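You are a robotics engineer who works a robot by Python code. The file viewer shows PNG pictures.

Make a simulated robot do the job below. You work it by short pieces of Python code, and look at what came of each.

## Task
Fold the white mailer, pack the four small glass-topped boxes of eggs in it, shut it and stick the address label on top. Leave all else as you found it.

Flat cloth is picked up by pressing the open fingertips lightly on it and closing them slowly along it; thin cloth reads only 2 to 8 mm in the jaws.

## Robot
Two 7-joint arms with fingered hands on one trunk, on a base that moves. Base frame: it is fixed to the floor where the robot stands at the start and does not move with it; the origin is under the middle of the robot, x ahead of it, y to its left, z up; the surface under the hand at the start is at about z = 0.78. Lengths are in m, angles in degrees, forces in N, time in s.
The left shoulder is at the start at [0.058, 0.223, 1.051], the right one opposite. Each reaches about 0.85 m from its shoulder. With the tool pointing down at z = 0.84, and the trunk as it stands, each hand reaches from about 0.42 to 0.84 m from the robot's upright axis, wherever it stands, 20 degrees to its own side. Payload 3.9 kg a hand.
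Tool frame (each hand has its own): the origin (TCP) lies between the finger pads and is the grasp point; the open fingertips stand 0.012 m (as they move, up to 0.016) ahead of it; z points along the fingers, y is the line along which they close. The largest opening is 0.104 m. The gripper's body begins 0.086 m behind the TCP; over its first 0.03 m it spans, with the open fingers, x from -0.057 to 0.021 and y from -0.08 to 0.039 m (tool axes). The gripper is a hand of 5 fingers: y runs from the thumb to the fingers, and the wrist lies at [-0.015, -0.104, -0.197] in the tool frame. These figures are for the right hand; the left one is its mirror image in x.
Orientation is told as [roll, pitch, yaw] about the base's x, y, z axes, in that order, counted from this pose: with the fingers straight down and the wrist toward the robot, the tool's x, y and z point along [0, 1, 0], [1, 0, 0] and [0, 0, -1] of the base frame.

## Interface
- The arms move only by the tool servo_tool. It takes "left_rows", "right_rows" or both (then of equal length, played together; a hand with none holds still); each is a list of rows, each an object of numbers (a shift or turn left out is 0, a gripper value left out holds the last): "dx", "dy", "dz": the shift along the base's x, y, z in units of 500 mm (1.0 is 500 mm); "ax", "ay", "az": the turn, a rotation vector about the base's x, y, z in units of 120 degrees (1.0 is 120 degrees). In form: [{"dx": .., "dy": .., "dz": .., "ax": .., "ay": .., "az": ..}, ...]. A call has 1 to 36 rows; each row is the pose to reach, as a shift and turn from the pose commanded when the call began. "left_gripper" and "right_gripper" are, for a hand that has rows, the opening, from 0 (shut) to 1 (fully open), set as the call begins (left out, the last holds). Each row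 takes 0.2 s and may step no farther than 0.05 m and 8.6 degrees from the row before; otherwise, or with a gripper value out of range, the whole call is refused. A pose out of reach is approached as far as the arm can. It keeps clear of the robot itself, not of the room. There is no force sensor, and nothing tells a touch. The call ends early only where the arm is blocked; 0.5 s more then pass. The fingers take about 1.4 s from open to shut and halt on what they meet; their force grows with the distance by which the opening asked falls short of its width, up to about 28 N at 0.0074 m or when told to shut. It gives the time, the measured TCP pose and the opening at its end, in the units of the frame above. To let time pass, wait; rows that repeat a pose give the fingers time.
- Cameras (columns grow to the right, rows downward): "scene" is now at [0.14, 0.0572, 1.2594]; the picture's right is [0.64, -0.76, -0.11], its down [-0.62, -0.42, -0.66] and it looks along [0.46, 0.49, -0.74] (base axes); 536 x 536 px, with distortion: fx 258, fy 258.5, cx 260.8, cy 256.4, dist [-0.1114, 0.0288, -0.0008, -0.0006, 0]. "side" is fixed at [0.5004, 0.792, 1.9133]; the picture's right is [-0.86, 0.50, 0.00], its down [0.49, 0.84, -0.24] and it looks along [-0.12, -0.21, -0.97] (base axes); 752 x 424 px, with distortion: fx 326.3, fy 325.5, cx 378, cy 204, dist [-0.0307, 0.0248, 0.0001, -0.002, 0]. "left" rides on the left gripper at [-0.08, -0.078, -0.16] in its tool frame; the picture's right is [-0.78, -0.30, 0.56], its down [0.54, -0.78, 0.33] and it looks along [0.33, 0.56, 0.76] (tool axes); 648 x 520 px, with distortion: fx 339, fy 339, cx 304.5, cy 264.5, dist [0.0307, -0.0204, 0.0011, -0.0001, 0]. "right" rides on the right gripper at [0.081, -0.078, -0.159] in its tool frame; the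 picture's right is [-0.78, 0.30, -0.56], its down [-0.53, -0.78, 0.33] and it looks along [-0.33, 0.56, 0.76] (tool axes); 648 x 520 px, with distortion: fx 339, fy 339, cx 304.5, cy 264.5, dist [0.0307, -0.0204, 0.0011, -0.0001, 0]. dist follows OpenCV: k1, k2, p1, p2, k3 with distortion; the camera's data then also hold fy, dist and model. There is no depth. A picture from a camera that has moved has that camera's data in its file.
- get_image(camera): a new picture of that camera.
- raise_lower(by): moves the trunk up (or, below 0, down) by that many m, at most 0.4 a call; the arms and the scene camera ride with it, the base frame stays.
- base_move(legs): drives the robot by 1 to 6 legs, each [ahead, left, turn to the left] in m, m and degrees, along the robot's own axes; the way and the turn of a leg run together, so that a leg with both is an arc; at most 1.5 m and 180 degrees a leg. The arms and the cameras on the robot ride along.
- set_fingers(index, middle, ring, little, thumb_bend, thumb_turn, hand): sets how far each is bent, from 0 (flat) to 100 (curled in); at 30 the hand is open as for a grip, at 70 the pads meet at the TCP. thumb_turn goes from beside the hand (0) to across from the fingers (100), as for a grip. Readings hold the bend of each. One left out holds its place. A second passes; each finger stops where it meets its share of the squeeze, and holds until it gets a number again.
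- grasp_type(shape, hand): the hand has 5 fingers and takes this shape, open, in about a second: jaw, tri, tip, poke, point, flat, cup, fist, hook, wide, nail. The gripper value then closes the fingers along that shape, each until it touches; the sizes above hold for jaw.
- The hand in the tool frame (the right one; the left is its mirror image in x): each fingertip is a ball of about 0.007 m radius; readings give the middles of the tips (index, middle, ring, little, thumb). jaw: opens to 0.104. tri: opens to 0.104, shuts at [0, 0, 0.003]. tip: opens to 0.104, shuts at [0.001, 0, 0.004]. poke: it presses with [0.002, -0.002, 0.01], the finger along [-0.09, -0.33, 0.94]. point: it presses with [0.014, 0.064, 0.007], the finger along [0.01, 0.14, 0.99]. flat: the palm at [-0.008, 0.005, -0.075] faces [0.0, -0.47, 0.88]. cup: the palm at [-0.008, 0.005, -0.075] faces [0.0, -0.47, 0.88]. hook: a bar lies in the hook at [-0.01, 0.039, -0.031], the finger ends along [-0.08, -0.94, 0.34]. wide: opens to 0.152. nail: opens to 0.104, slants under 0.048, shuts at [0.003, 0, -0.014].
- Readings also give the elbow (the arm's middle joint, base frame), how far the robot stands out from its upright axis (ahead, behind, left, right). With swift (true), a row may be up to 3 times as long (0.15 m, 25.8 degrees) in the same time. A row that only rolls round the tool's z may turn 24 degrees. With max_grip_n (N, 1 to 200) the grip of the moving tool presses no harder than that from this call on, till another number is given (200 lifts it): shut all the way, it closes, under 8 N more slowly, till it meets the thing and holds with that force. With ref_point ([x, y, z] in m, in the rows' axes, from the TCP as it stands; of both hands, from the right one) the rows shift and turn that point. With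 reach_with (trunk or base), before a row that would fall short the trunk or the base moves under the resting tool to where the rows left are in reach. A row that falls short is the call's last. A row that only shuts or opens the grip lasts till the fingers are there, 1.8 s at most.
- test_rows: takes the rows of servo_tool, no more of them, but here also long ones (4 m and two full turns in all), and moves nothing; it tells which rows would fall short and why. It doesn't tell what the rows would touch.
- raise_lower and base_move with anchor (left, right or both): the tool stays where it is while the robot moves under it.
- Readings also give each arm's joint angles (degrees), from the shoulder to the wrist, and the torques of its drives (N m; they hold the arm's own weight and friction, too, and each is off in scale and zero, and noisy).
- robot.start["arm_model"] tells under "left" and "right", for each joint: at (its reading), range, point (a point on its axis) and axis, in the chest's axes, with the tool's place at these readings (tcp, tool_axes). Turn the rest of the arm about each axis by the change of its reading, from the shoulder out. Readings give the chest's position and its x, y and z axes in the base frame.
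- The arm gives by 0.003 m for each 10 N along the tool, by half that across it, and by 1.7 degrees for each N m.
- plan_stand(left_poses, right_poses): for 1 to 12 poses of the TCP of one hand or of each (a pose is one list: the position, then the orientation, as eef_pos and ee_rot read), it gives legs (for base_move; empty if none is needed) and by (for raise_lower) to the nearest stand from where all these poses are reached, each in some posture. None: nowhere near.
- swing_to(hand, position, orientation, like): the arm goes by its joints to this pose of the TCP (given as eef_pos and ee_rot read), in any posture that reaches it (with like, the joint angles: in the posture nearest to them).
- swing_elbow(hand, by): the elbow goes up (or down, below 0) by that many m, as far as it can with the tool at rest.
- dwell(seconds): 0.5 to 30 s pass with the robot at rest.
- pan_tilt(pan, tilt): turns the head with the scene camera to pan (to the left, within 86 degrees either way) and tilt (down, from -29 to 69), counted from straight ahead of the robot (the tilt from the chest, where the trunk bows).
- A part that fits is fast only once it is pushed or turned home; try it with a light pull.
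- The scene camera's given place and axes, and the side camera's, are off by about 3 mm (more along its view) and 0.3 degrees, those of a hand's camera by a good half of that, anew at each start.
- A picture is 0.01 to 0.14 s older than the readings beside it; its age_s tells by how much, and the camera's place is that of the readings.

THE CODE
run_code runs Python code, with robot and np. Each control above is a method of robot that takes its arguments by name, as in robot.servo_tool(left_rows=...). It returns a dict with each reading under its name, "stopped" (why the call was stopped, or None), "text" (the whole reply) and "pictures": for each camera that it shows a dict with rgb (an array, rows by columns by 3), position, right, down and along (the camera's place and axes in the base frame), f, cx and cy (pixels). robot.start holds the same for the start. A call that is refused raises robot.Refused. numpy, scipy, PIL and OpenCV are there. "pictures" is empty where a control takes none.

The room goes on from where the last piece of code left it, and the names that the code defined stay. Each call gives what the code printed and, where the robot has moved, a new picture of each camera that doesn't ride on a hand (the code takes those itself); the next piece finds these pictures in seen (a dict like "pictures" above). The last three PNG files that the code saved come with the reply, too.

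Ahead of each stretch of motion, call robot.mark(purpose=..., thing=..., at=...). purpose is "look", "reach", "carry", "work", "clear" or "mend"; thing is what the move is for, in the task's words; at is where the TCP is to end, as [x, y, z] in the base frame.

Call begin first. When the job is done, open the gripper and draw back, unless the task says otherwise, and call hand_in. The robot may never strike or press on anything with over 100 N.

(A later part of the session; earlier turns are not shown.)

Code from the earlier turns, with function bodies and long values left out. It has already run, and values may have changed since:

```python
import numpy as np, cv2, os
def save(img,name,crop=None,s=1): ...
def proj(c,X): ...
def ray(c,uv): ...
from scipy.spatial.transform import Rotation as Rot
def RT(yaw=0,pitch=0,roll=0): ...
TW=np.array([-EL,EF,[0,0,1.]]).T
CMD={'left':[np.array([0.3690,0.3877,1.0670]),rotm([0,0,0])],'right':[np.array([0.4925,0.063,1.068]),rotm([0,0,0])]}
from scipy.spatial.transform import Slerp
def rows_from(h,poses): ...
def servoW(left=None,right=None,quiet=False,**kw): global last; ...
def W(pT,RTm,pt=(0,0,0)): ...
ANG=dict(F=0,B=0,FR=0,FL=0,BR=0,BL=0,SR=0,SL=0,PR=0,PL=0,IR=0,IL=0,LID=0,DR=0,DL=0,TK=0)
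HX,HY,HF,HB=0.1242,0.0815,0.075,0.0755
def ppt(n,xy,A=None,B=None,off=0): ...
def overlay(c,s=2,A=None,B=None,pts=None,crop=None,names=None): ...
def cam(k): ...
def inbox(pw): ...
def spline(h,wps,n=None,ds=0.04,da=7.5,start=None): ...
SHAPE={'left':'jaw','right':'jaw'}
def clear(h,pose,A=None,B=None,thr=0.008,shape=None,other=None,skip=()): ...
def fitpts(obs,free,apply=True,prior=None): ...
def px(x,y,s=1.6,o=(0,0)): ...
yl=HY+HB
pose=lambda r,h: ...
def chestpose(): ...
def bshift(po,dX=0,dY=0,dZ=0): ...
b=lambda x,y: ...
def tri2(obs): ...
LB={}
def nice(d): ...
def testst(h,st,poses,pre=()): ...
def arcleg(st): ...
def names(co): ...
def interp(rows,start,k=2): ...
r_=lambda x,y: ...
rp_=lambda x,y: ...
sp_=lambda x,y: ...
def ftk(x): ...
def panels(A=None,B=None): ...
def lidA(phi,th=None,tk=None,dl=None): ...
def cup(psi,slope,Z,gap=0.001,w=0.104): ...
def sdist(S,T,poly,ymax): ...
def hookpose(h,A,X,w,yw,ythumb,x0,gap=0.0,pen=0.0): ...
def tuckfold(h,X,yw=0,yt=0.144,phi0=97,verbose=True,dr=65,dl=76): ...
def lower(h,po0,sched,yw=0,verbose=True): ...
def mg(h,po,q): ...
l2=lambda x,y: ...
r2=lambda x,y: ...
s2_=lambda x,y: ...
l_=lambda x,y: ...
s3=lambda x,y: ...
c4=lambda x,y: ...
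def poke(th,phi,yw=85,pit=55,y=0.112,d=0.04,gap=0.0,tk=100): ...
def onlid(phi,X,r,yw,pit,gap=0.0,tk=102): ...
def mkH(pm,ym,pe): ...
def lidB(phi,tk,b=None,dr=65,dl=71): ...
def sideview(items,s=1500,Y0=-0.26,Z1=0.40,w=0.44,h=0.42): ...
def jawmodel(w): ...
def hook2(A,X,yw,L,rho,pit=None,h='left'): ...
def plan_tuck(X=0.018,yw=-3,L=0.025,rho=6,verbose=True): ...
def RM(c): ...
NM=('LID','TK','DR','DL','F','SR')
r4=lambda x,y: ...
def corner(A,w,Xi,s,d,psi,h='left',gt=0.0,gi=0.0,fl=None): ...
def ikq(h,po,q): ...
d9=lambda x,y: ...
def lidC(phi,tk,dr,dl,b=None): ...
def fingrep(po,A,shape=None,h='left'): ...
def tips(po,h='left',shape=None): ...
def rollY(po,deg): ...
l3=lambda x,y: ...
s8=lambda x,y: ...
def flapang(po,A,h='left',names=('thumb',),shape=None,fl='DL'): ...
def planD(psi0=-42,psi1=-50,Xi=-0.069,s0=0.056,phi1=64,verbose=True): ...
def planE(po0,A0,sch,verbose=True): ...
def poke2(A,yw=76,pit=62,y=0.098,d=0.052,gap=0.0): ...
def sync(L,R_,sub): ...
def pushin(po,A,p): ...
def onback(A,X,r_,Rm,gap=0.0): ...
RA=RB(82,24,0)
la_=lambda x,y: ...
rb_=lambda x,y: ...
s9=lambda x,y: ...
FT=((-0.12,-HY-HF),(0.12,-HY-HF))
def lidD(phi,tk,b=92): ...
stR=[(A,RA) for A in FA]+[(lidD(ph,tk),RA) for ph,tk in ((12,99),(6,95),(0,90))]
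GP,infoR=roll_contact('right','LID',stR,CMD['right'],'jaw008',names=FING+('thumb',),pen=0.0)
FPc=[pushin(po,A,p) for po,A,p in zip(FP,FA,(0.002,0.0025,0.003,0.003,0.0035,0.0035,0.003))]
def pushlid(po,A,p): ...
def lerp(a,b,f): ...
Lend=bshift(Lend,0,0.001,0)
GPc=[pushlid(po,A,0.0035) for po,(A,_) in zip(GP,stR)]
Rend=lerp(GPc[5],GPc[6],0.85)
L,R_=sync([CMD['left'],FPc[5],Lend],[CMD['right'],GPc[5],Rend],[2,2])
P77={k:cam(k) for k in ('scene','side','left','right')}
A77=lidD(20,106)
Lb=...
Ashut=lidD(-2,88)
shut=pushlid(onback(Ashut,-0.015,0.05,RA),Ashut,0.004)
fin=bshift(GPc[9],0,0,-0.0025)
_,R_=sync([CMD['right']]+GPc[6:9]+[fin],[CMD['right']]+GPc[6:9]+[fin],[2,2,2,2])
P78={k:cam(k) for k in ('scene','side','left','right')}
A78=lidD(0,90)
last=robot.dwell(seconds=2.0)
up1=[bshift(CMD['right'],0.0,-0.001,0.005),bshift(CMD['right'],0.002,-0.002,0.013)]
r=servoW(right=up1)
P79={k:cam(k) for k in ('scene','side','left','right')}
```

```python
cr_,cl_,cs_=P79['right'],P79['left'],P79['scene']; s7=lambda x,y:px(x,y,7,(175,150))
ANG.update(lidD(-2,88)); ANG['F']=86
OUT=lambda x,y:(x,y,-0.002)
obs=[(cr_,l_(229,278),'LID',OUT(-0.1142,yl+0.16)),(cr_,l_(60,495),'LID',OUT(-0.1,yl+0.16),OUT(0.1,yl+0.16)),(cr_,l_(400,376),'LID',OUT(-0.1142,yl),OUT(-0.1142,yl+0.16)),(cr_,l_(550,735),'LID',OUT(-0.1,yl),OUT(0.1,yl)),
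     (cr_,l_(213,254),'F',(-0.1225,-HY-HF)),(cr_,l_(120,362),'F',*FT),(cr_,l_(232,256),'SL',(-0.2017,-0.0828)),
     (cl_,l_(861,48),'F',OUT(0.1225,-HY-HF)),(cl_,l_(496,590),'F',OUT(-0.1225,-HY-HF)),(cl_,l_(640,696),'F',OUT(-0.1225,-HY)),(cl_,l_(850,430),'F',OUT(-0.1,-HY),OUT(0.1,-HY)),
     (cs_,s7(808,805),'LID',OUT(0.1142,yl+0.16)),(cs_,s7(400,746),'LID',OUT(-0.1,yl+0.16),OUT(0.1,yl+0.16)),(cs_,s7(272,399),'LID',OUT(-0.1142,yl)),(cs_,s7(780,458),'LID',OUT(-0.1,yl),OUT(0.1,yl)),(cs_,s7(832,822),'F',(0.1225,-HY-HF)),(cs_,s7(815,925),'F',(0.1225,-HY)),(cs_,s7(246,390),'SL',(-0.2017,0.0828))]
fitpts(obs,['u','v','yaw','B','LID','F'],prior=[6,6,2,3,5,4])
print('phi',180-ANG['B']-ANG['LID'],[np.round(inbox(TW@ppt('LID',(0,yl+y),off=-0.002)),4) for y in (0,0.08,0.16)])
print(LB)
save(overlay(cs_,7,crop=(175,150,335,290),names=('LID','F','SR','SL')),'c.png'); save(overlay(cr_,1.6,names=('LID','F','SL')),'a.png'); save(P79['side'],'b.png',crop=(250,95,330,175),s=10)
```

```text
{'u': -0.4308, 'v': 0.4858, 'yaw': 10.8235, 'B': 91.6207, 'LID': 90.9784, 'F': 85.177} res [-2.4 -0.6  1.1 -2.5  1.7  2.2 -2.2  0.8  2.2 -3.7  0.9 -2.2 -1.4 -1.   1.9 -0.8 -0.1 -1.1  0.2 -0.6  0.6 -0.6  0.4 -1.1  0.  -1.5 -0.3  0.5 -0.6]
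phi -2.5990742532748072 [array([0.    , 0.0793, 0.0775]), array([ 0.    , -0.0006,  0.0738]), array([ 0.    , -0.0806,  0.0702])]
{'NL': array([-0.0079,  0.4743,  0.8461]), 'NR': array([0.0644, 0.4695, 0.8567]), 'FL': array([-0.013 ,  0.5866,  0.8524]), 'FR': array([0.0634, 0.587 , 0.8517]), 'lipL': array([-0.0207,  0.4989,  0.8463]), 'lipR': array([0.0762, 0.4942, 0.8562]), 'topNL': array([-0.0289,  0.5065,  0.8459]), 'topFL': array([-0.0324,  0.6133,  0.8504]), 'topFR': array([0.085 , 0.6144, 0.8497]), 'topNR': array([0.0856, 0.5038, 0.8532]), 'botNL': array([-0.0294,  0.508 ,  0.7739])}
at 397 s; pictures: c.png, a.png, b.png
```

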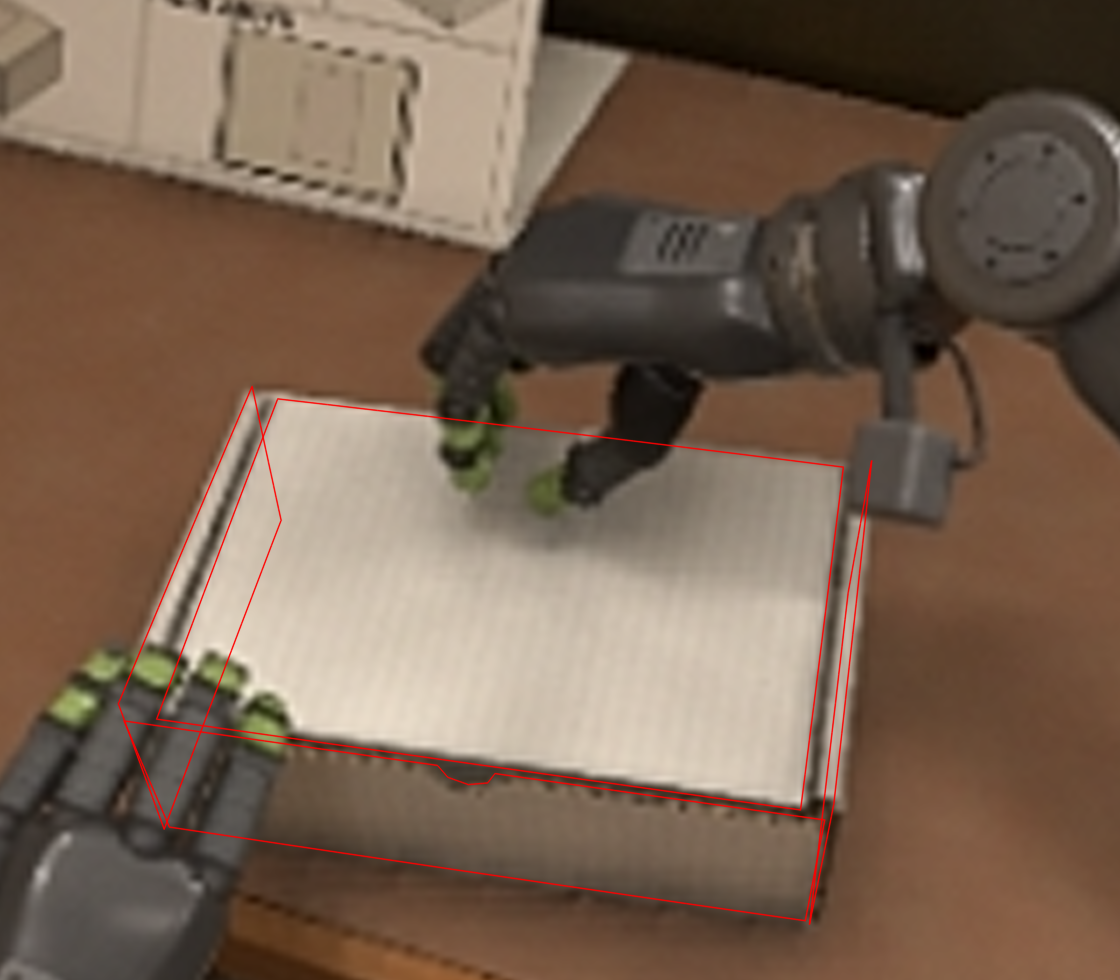

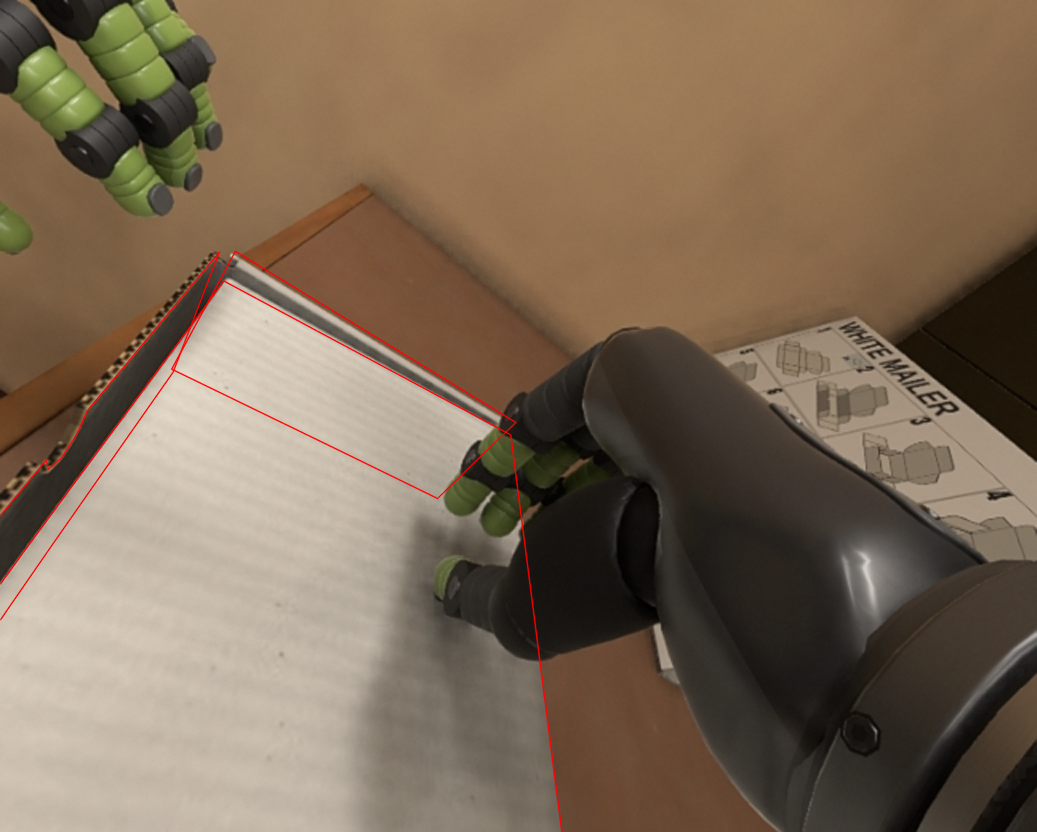

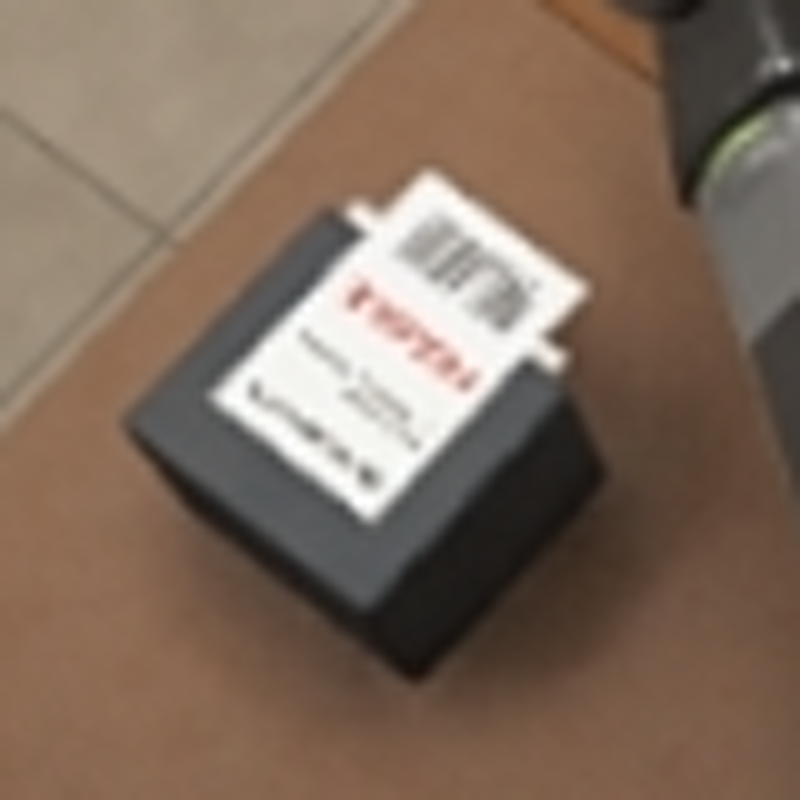

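```python
prep=W([0.027,0.445,0.853],RT(0,68,0))
wps=[W([-0.385,0.505,0.915],RT(83,28,0)),W([-0.16,0.445,0.935],RT(42,48,0)),W([-0.01,0.425,0.885],RT(10,64,0)),prep]
rows=spline('right',wps,ds=0.046,da=8.2); print(len(rows))
sh30=jawmodel(0.03)
for po in rows:
    c_=nice(clear('right',po,ANG,shape=sh30,thr=0.015,other=CMD['left']))
    if c_: print(np.round(po[0]@TW,3),c_)
pick=W([0.027,0.484,0.851],RT(0,68,0))
t=robot.test_rows(right_rows=rows_from('right',rows+[pick])); print(t['text'][:200])
q=np.array(last['right_joint angles'])
for po in rows[1::2]+[pick]:
    q,e,m,el=ikq('right',po,q); cp_,cR_=chestpose(); print(np.round(q),round(m),np.round((cR_@el+cp_)@TW,2))
```

```text
13
[0.027 0.445 0.853] {'index-label': -3, 'middle-label': -4, 'ring-label': 0, 'little-label': 12}
every row is in reach
right fingertips at the last pose, as now bent (base frame): [[0.465, 0.161, 0.86], [0.471, 0.146, 0.86], [0.475, 0.129, 0.862], [0.47, 0.112, 0.869], [0.458, 0.15, 0.835]]
[  33.   13.  -16.   99. -119.   67.  146.] 26 [-0.01  0.28  0.89]
[  15.    3.    4.  120. -130.   72.  143.] 24 [-0.03  0.18  0.84]
[  -1.   -2.   16.  134. -129.   65.  140.] 10 [-0.02  0.09  0.83]
[ -16.   -4.   24.  140. -121.   48.  135.] 4 [0.   0.   0.84]
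[ -34.    1.   22.  137. -100.   17.  115.] 7 [ 0.07 -0.07  0.88]
[-36.  -5.  23. 127. -23.  15.  34.] 17 [ 0.04 -0.09  0.89]
[-25.  -3.  24. 115.   0.  17.   8.] 20 [ 0.03 -0.04  0.86]
at 397 s; pictures: scene, side
```

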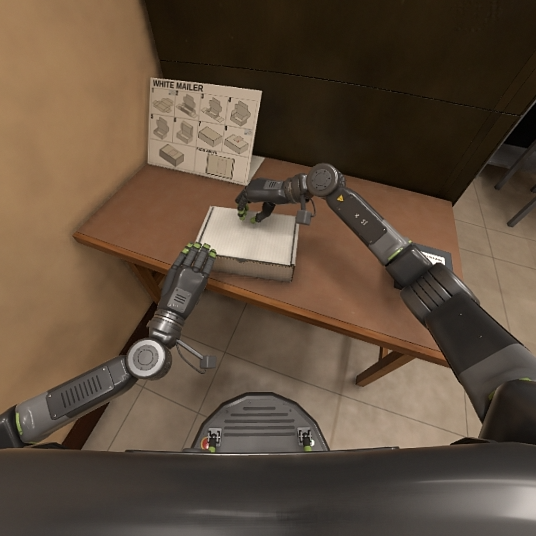

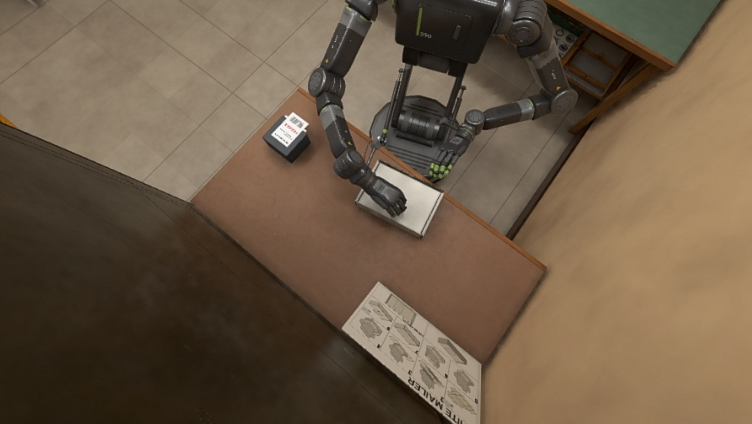

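```python
wps=[W([-0.385,0.51,0.915],RT(83,28,0)),W([-0.16,0.47,0.935],RT(42,48,0)),W([-0.012,0.437,0.885],RT(10,64,0)),prep]
rows=spline('right',wps,ds=0.046,da=8.0)
t=robot.test_rows(right_rows=rows_from('right',rows+[pick])); assert 'every row is in reach' in t['text']
robot.mark(purpose='reach',thing='address label',at=[float(x) for x in pick[0]])
r=servoW(right=rows,right_gripper=0.3); SHAPE['right']=jawmodel(0.031)
P80={k:cam(k) for k in ('scene','side','left','right')}
print(r['right_fingertips'],np.round(np.array(r['right_elbow'])@TW,3))
def drawlab(c,s,crop=None):
    img=cv2.resize(c['rgb'],None,fx=s,fy=s,interpolation=cv2.INTER_CUBIC)
    Q=np.array([[-0.011,0.473,0.851],[0.065,0.473,0.851],[0.065,0.587,0.851],[-0.011,0.587,0.851]])
    for a,b in zip(Q,np.roll(Q,-1,0)):
        q_=(proj(c,np.linspace(a,b,8)@TW.T)+0.5)*s-0.5; cv2.polylines(img,[np.round(q_).astype(np.int32)],False,(255,0,0),1,cv2.LINE_AA)
    return img if crop is None else img[int(crop[1]*s):int(crop[3]*s),int(crop[0]*s):int(crop[2]*s)]
save(drawlab(P80['right'],1.6),'a.png'); save(drawlab(P80['scene'],8,(380,220,480,330)),'b.png'); save(P80['scene'],'c.png',crop=(175,150,335,290),s=7)
```

```text
right err [ 2.8405 -1.0062  2.2   ] rot [ 0.0013 -0.1873  0.3364] w 0.0312 q [-37.8, 16.4, 9.5, 118.8, -122.5, -32.4, 140.4]
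[[0.0061, 0.0232, 0.0037], [-0.0109, 0.0234, 0.0037], [-0.0276, 0.023, 0.0008], [-0.0428, 0.0259, -0.0117], [-0.0005, -0.0236, 0.003]] [ 0.141 -0.054  0.905]
at 400 s; pictures: scene, side, a.png, b.png, c.png
```

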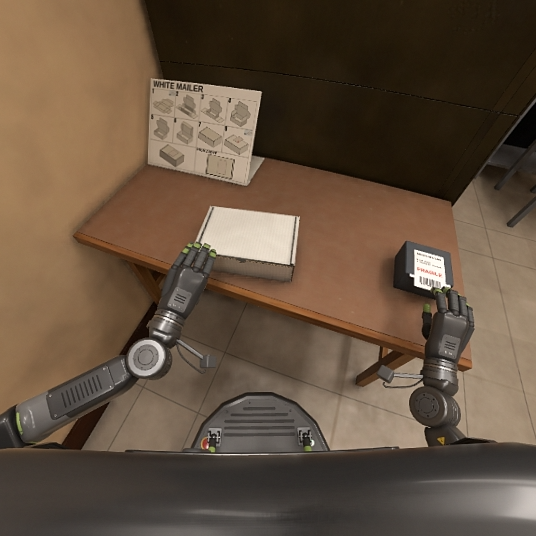

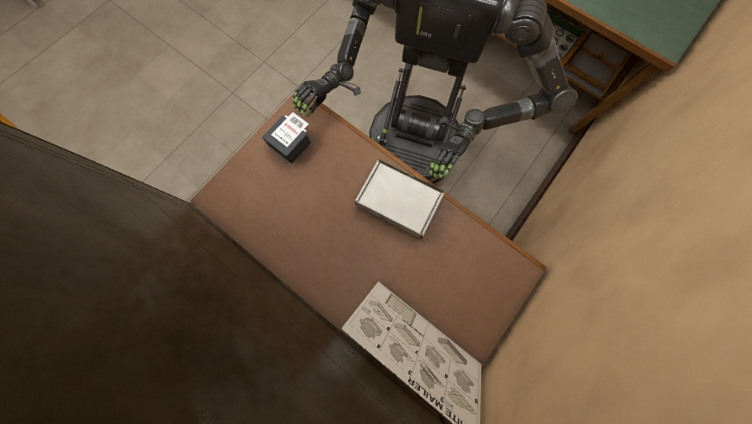

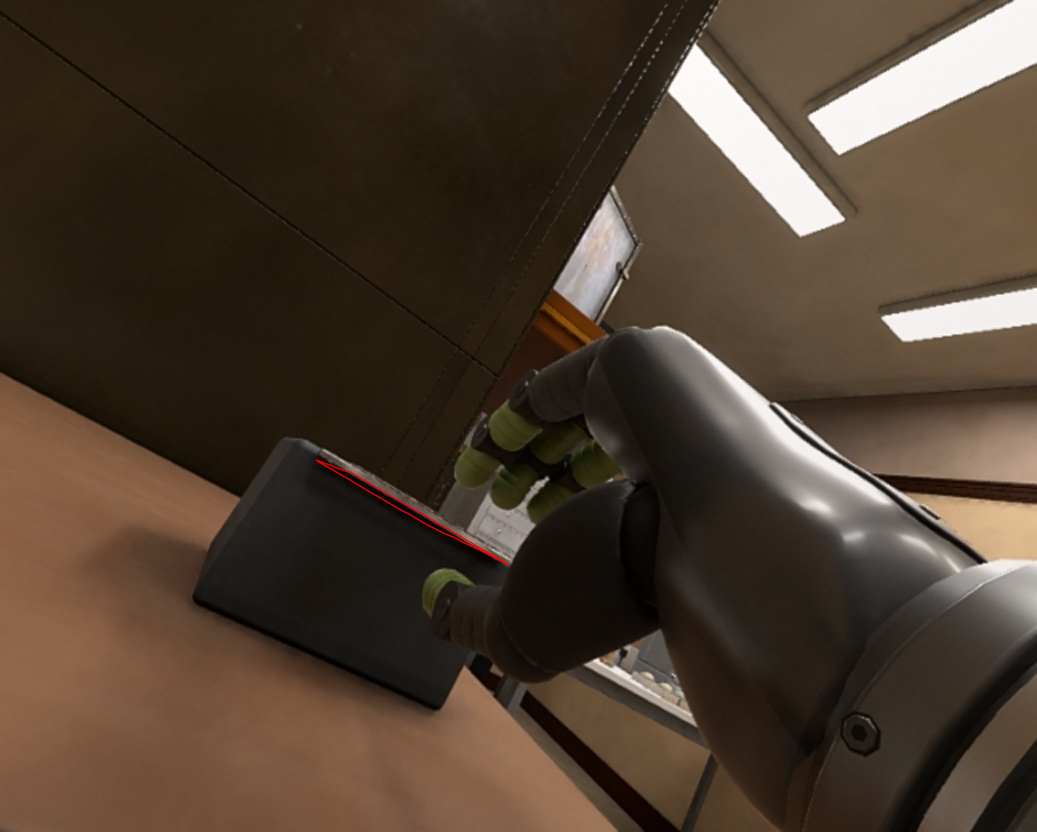

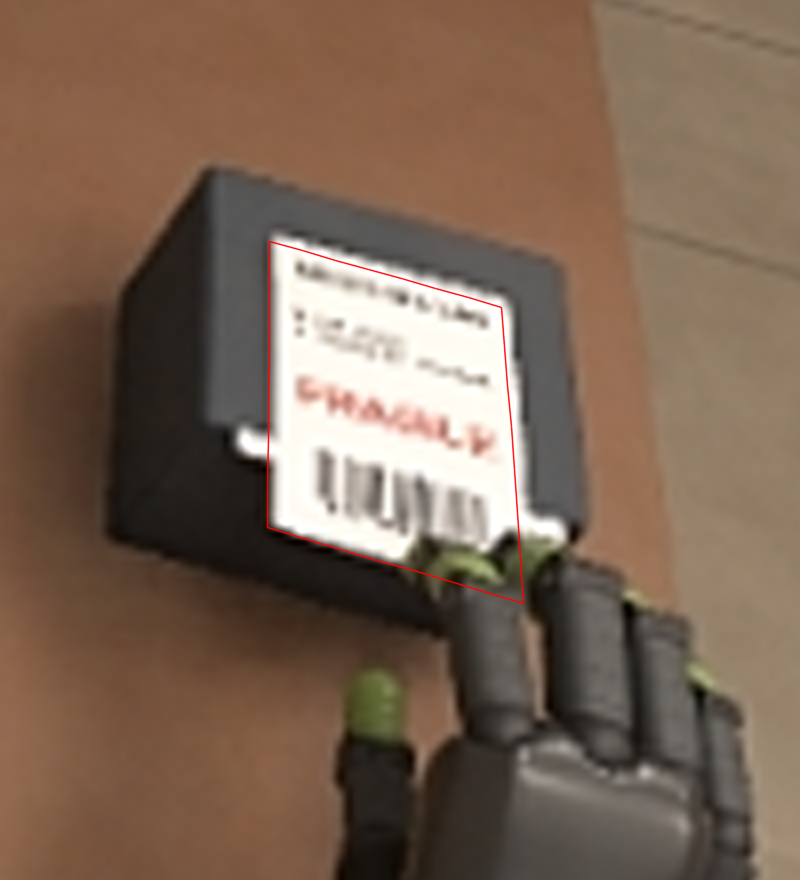

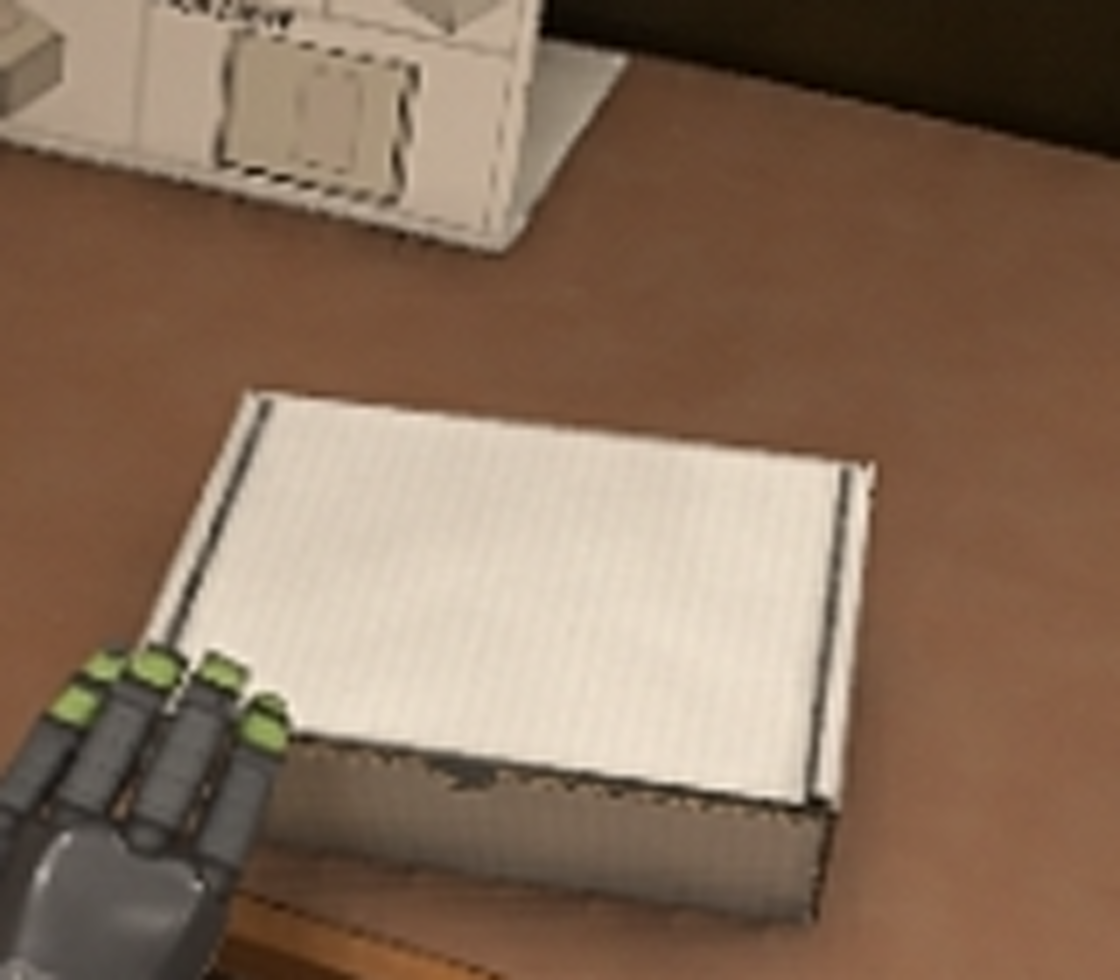

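```python
im=P80['right']['rgb'].astype(float); im=(255*(im/255)**0.6).astype(np.uint8)
save(im,'a.png',crop=(170,255,340,375),s=7); save(P80['scene'],'b.png',crop=(385,230,465,310),s=12); save(P80['side'],'c.png',crop=(255,95,335,175),s=12)
```

```text
at 400 s; pictures: a.png, b.png, c.png
```

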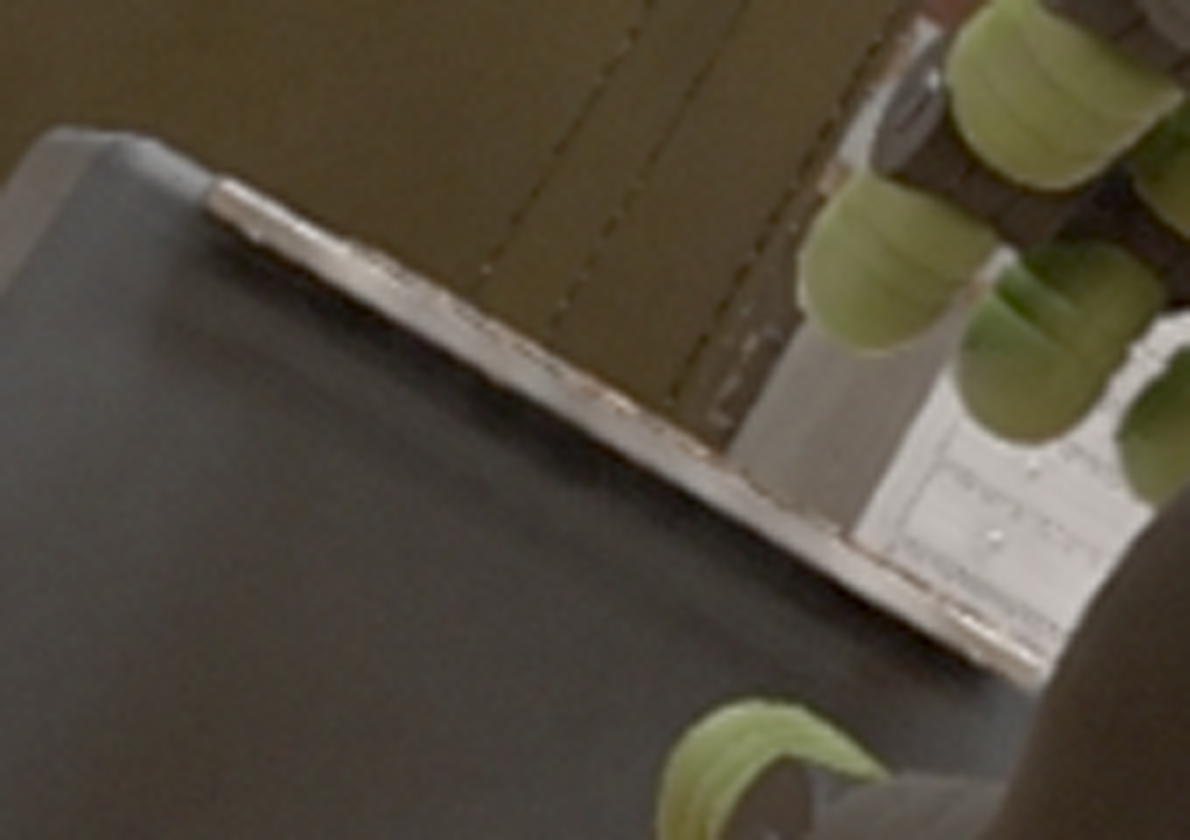

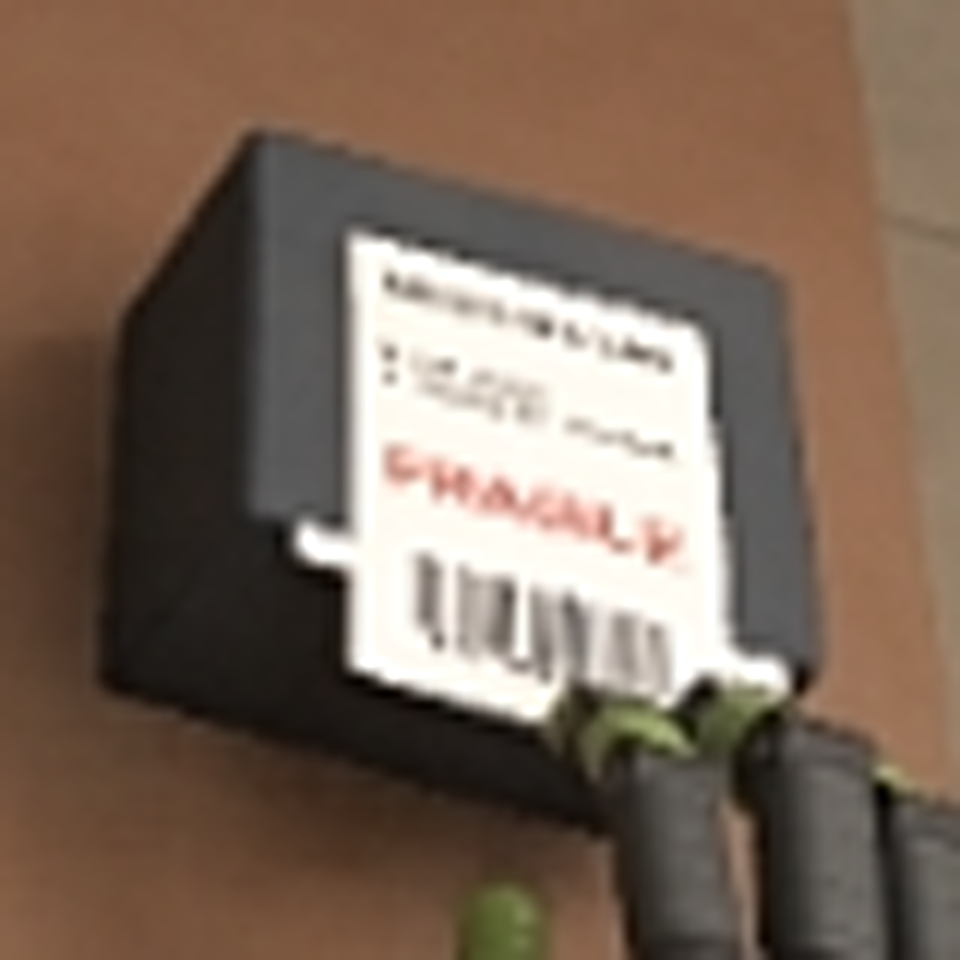

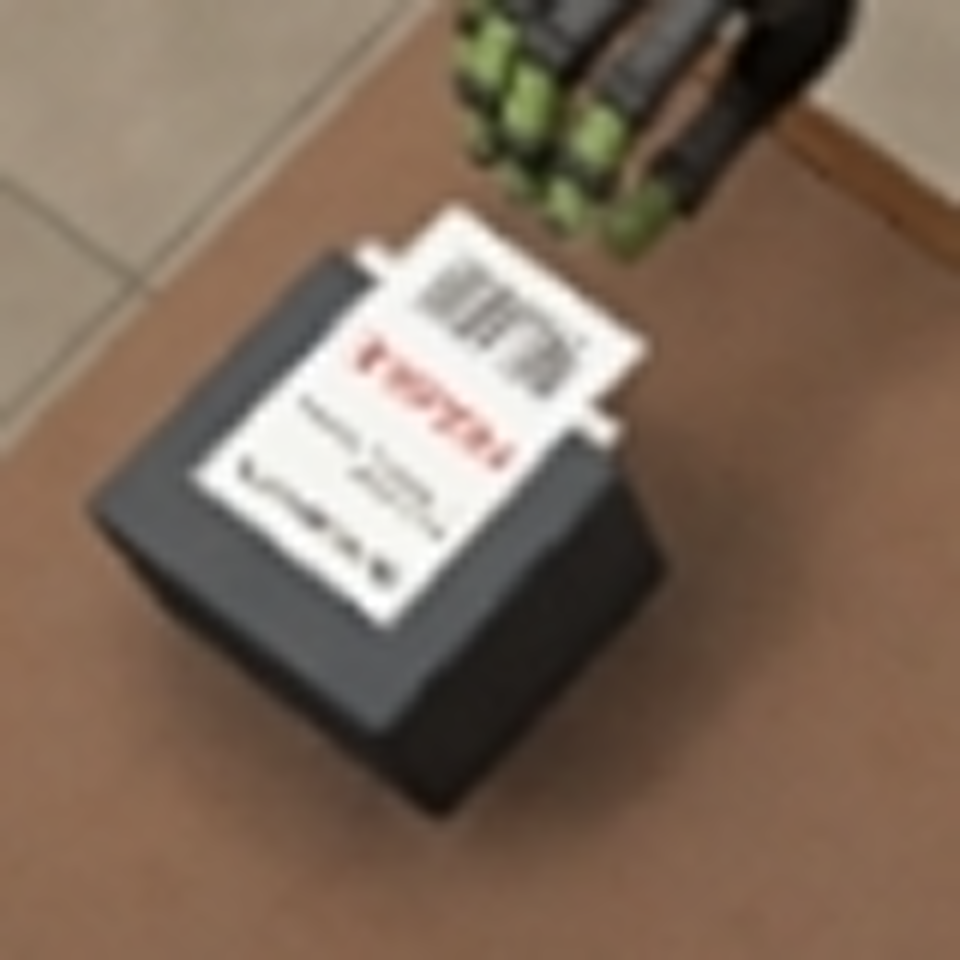

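```python
cr_,cs_,cd_=P80['right'],P80['scene'],P80['side']; ra_=lambda x,y:px(x,y,7,(170,255)); sb=lambda x,y:px(x,y,12,(385,230)); db=lambda x,y:px(x,y,12,(255,95))
print('NL',tri2([(cr_,ra_(350,240)),(cs_,sb(350,668)),(cd_,db(648,350))]))
print('lipL',tri2([(cr_,ra_(222,178)),(cs_,sb(297,553)),(cd_,db(622,430))]))
def onplane(c,uv,k,val):
    d=np.array(ray(c,uv)).reshape(-1)[:3]@TW; o=c['position']@TW; return o+d*(val-o[k])/d[k]
for uv in ((350,240),(500,322),(700,447),(900,563)): print(np.round(onplane(cr_,ra_(*uv),1,0.473),4))
for uv in ((260,236),(700,500),(980,664)): print('lip bottom',np.round(onplane(cr_,ra_(*uv),1,0.498),4))
for nm,c_,uv in (('NL',cd_,db(648,350)),('NR',cd_,db(455,205)),('FL',cd_,db(385,628)),('FR',cd_,db(192,475)),('NL',cs_,sb(350,668)),('FL',cs_,sb(347,232)),('FR',cs_,sb(703,325))): print(nm,np.round(onplane(c_,uv,2,0.854),4))
print(np.round(pose(last,'right')[0]@TW,4))
ft=np.array(last['right_fingertips']); pr=pose(last,'right')
for k,uv in ((0,(520,0)),):
    for i in (0,4): print(i,np.round((proj(cd_,pr[0]+pr[1]@ft[i])+0.5-np.array([255,95]))*12),np.round((proj(cs_,pr[0]+pr[1]@ft[i])+0.5-np.array([385,230]))*12),np.round((proj(cr_,pr[0]+pr[1]@ft[i])+0.5-np.array([170,255]))*7))
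```

```text
NL (array([-0.0128,  0.4723,  0.8541]), array([ 0.3,  0.1, -0.9, -0.4,  0.2,  0. ]))
lipL (array([-0.0219,  0.4964,  0.8542]), array([-0. ,  0. , -0.2, -0.2, -0.1, -0.4]))
[-0.0128  0.473   0.8541]
[0.0021 0.473  0.8546]
[0.0239 0.473  0.8541]
[0.0467 0.473  0.8544]
lip bottom [-0.0159  0.498   0.8514]
lip bottom [0.0354 0.498  0.8509]
lip bottom [0.072  0.498  0.8509]
NL [-0.012   0.4728  0.854 ]
NR [0.0656 0.4727 0.854 ]
FL [-0.011   0.5878  0.854 ]
FR [0.0669 0.587  0.854 ]
NL [-0.0105  0.472   0.854 ]
FL [-0.0117  0.5871  0.854 ]
FR [0.0659 0.5894 0.854 ]
[0.0298 0.444  0.8552]
0 [581. 208.] [584. 733.] [884. 253.]
4 [635. 226.] [503. 932.] [767. 804.]
at 400 s; pictures: none, as the robot has not moved
```

```python
tgt=np.array([0.0265,0.483,0.8555])
pick=W(tgt-np.array([0.0014,-0.0005,0.0012]),RT(0,68,0))
robot.mark(purpose='reach',thing='address label',at=[float(x) for x in TW@tgt])
r=servoW(right=spline('right',[pick],ds=0.015))
e=pose(r,'right')[0]@TW-tgt; print('off target',np.round(e*1000,1))
P81={k:cam(k) for k in ('right','side')}
if np.abs(e[1:]).max()<0.0025 and abs(e[0])<0.004:
    r=servoW(right=[CMD['right']],right_gripper=0.0,max_grip_n=20); SHAPE['right']=jawmodel(0.002)
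    print(r['right_fingertips'],r['right_bend'])
P82={k:cam(k) for k in ('scene','side','right')}
g6=lambda c:(255*(c['rgb']/255.)**0.65).astype(np.uint8)
save(g6(P81['right']),'a.png',crop=(130,220,380,420),s=4); save(g6(P82['right']),'b.png',crop=(130,220,380,420),s=4); save(P82['side'],'c.png',crop=(255,85,335,175),s=10)
```

```text
right err [ 1.1041  1.8356 -0.1   ] rot [ 0.0013 -0.1873  0.3364] w 0.0312 q [-30.1, 15.8, 10.6, 115.2, -120.9, -27.4, 138.3]
off target [-0.3  2.3 -1.3]
right err [0.029  1.2933 2.9   ] rot [ 0.2025 -0.2592  0.4505] w 0.0 q [-30.1, 15.9, 10.7, 115.3, -120.9, -27.5, 138.3]
[[0.0061, 0.0066, 0.005], [-0.0106, 0.0072, 0.0049], [-0.0279, 0.0053, 0.0005], [-0.0423, 0.0028, -0.0124], [0.0001, -0.0068, 0.0033]] [69.0, 70.0, 70.0, 71.0, 70.0, 100.0]
at 404 s; pictures: scene, side, a.png, b.png, c.png
```

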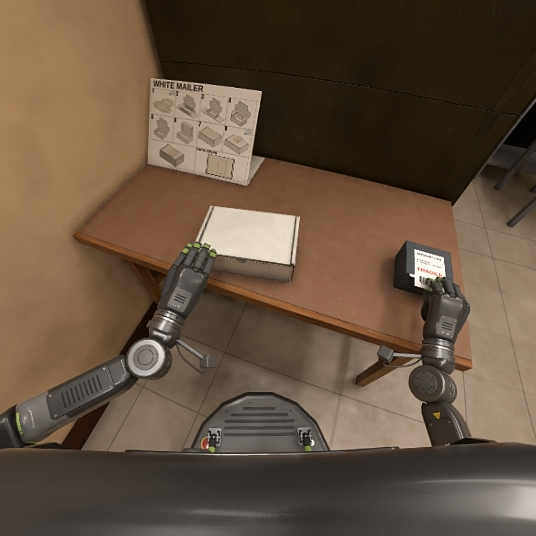

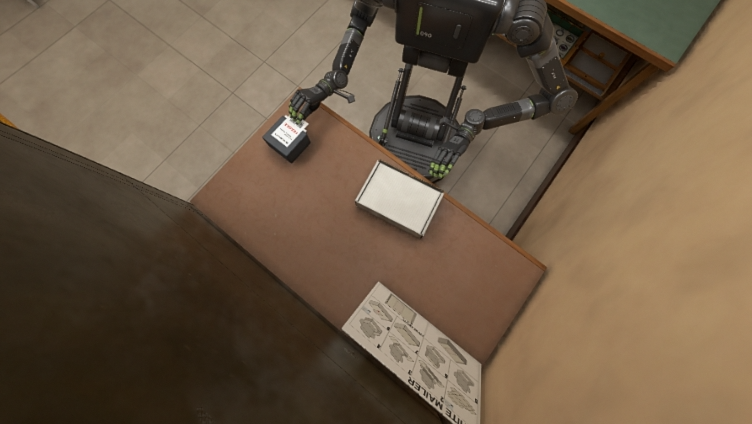

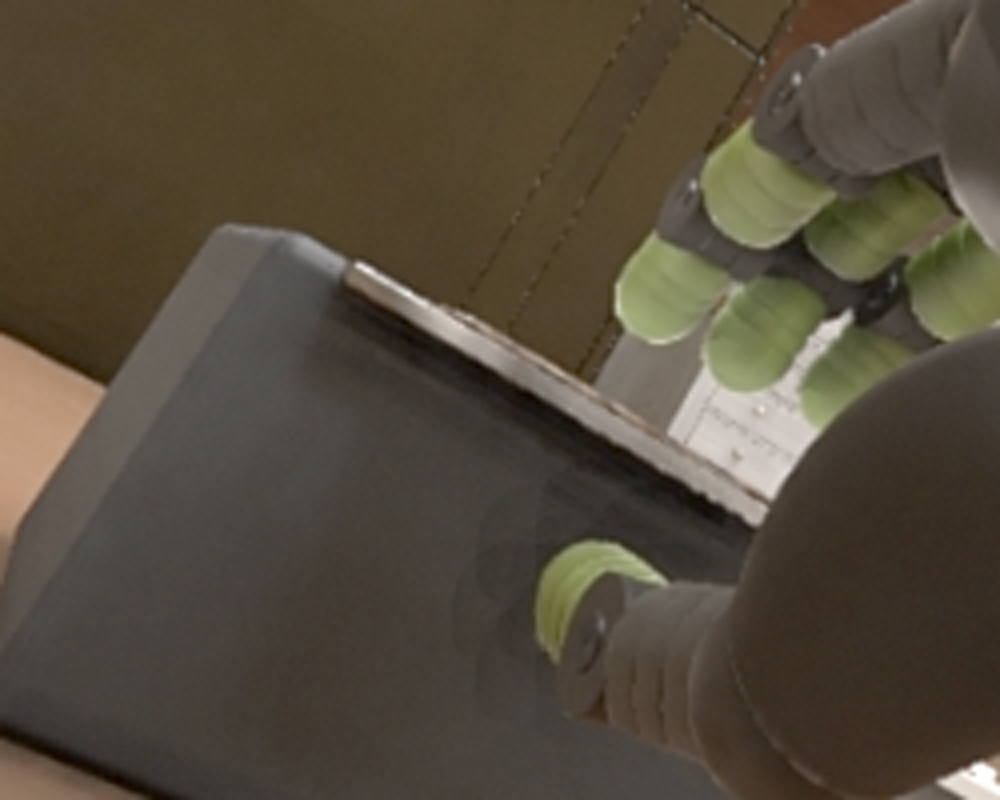

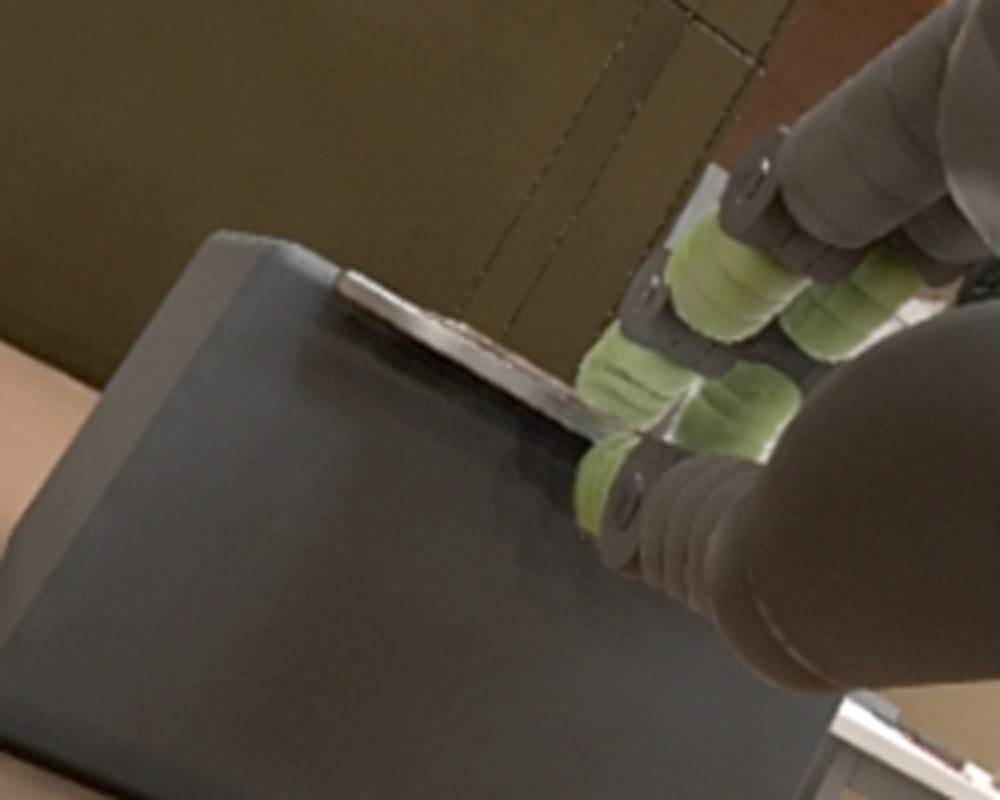

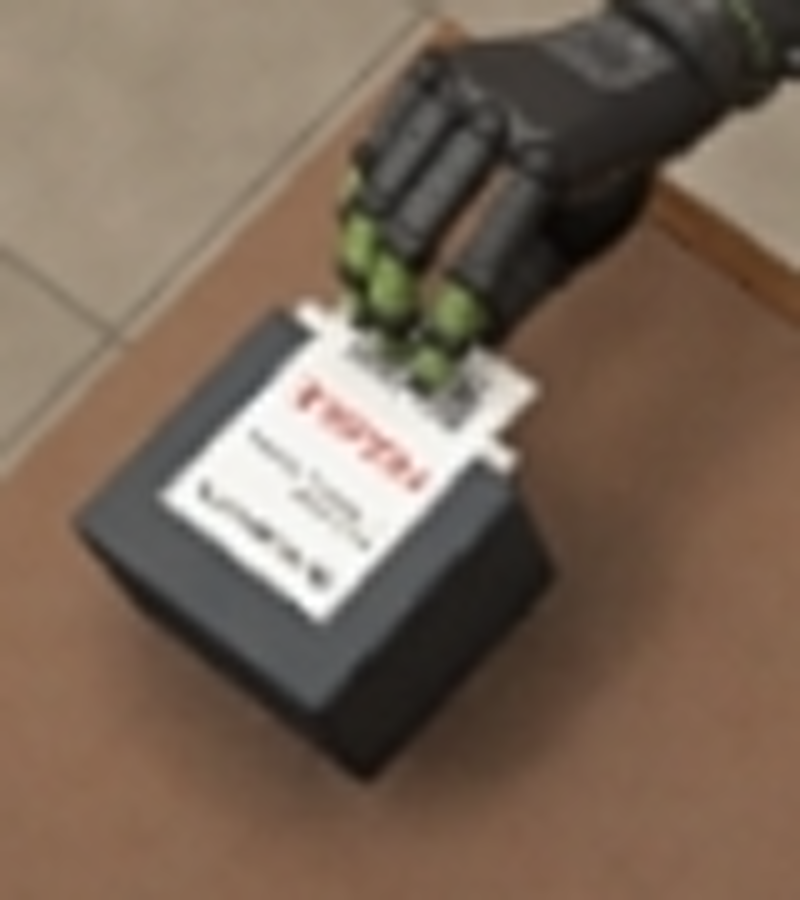

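```python
p0=CMD['right'][0]@TW
wps=[W(p0+np.array(d),RT(0,68,0)) for d in ([0,-0.003,0.006],[0,-0.009,0.014],[0,-0.018,0.026],[-0.002,-0.028,0.042],[-0.006,-0.036,0.060])]
robot.mark(purpose='carry',thing='address label',at=[float(x) for x in wps[-1][0]])
r=servoW(right=wps)
print(r['right_fingertips'])
P83={k:cam(k) for k in ('scene','side','right')}
save(g6(P83['right']),'a.png',s=1.6); save(P83['scene'],'b.png',crop=(385,220,485,320),s=9); save(P83['side'],'c.png',crop=(245,75,345,175),s=9)
```

```text
right err [1.5706 0.7697 3.2   ] rot [ 0.1014 -0.2611 -0.0493] w 0.0 q [-36.8, 10.8, 14.8, 130.5, -110.0, -20.7, 124.7]
[[0.0061, 0.0034, 0.0039], [-0.012, 0.0064, 0.0037], [-0.0274, -0.0002, -0.0013], [-0.043, 0.0012, -0.0114], [-0.0005, -0.0037, 0.0022]]
at 405 s; pictures: scene, side, a.png, b.png, c.png
```

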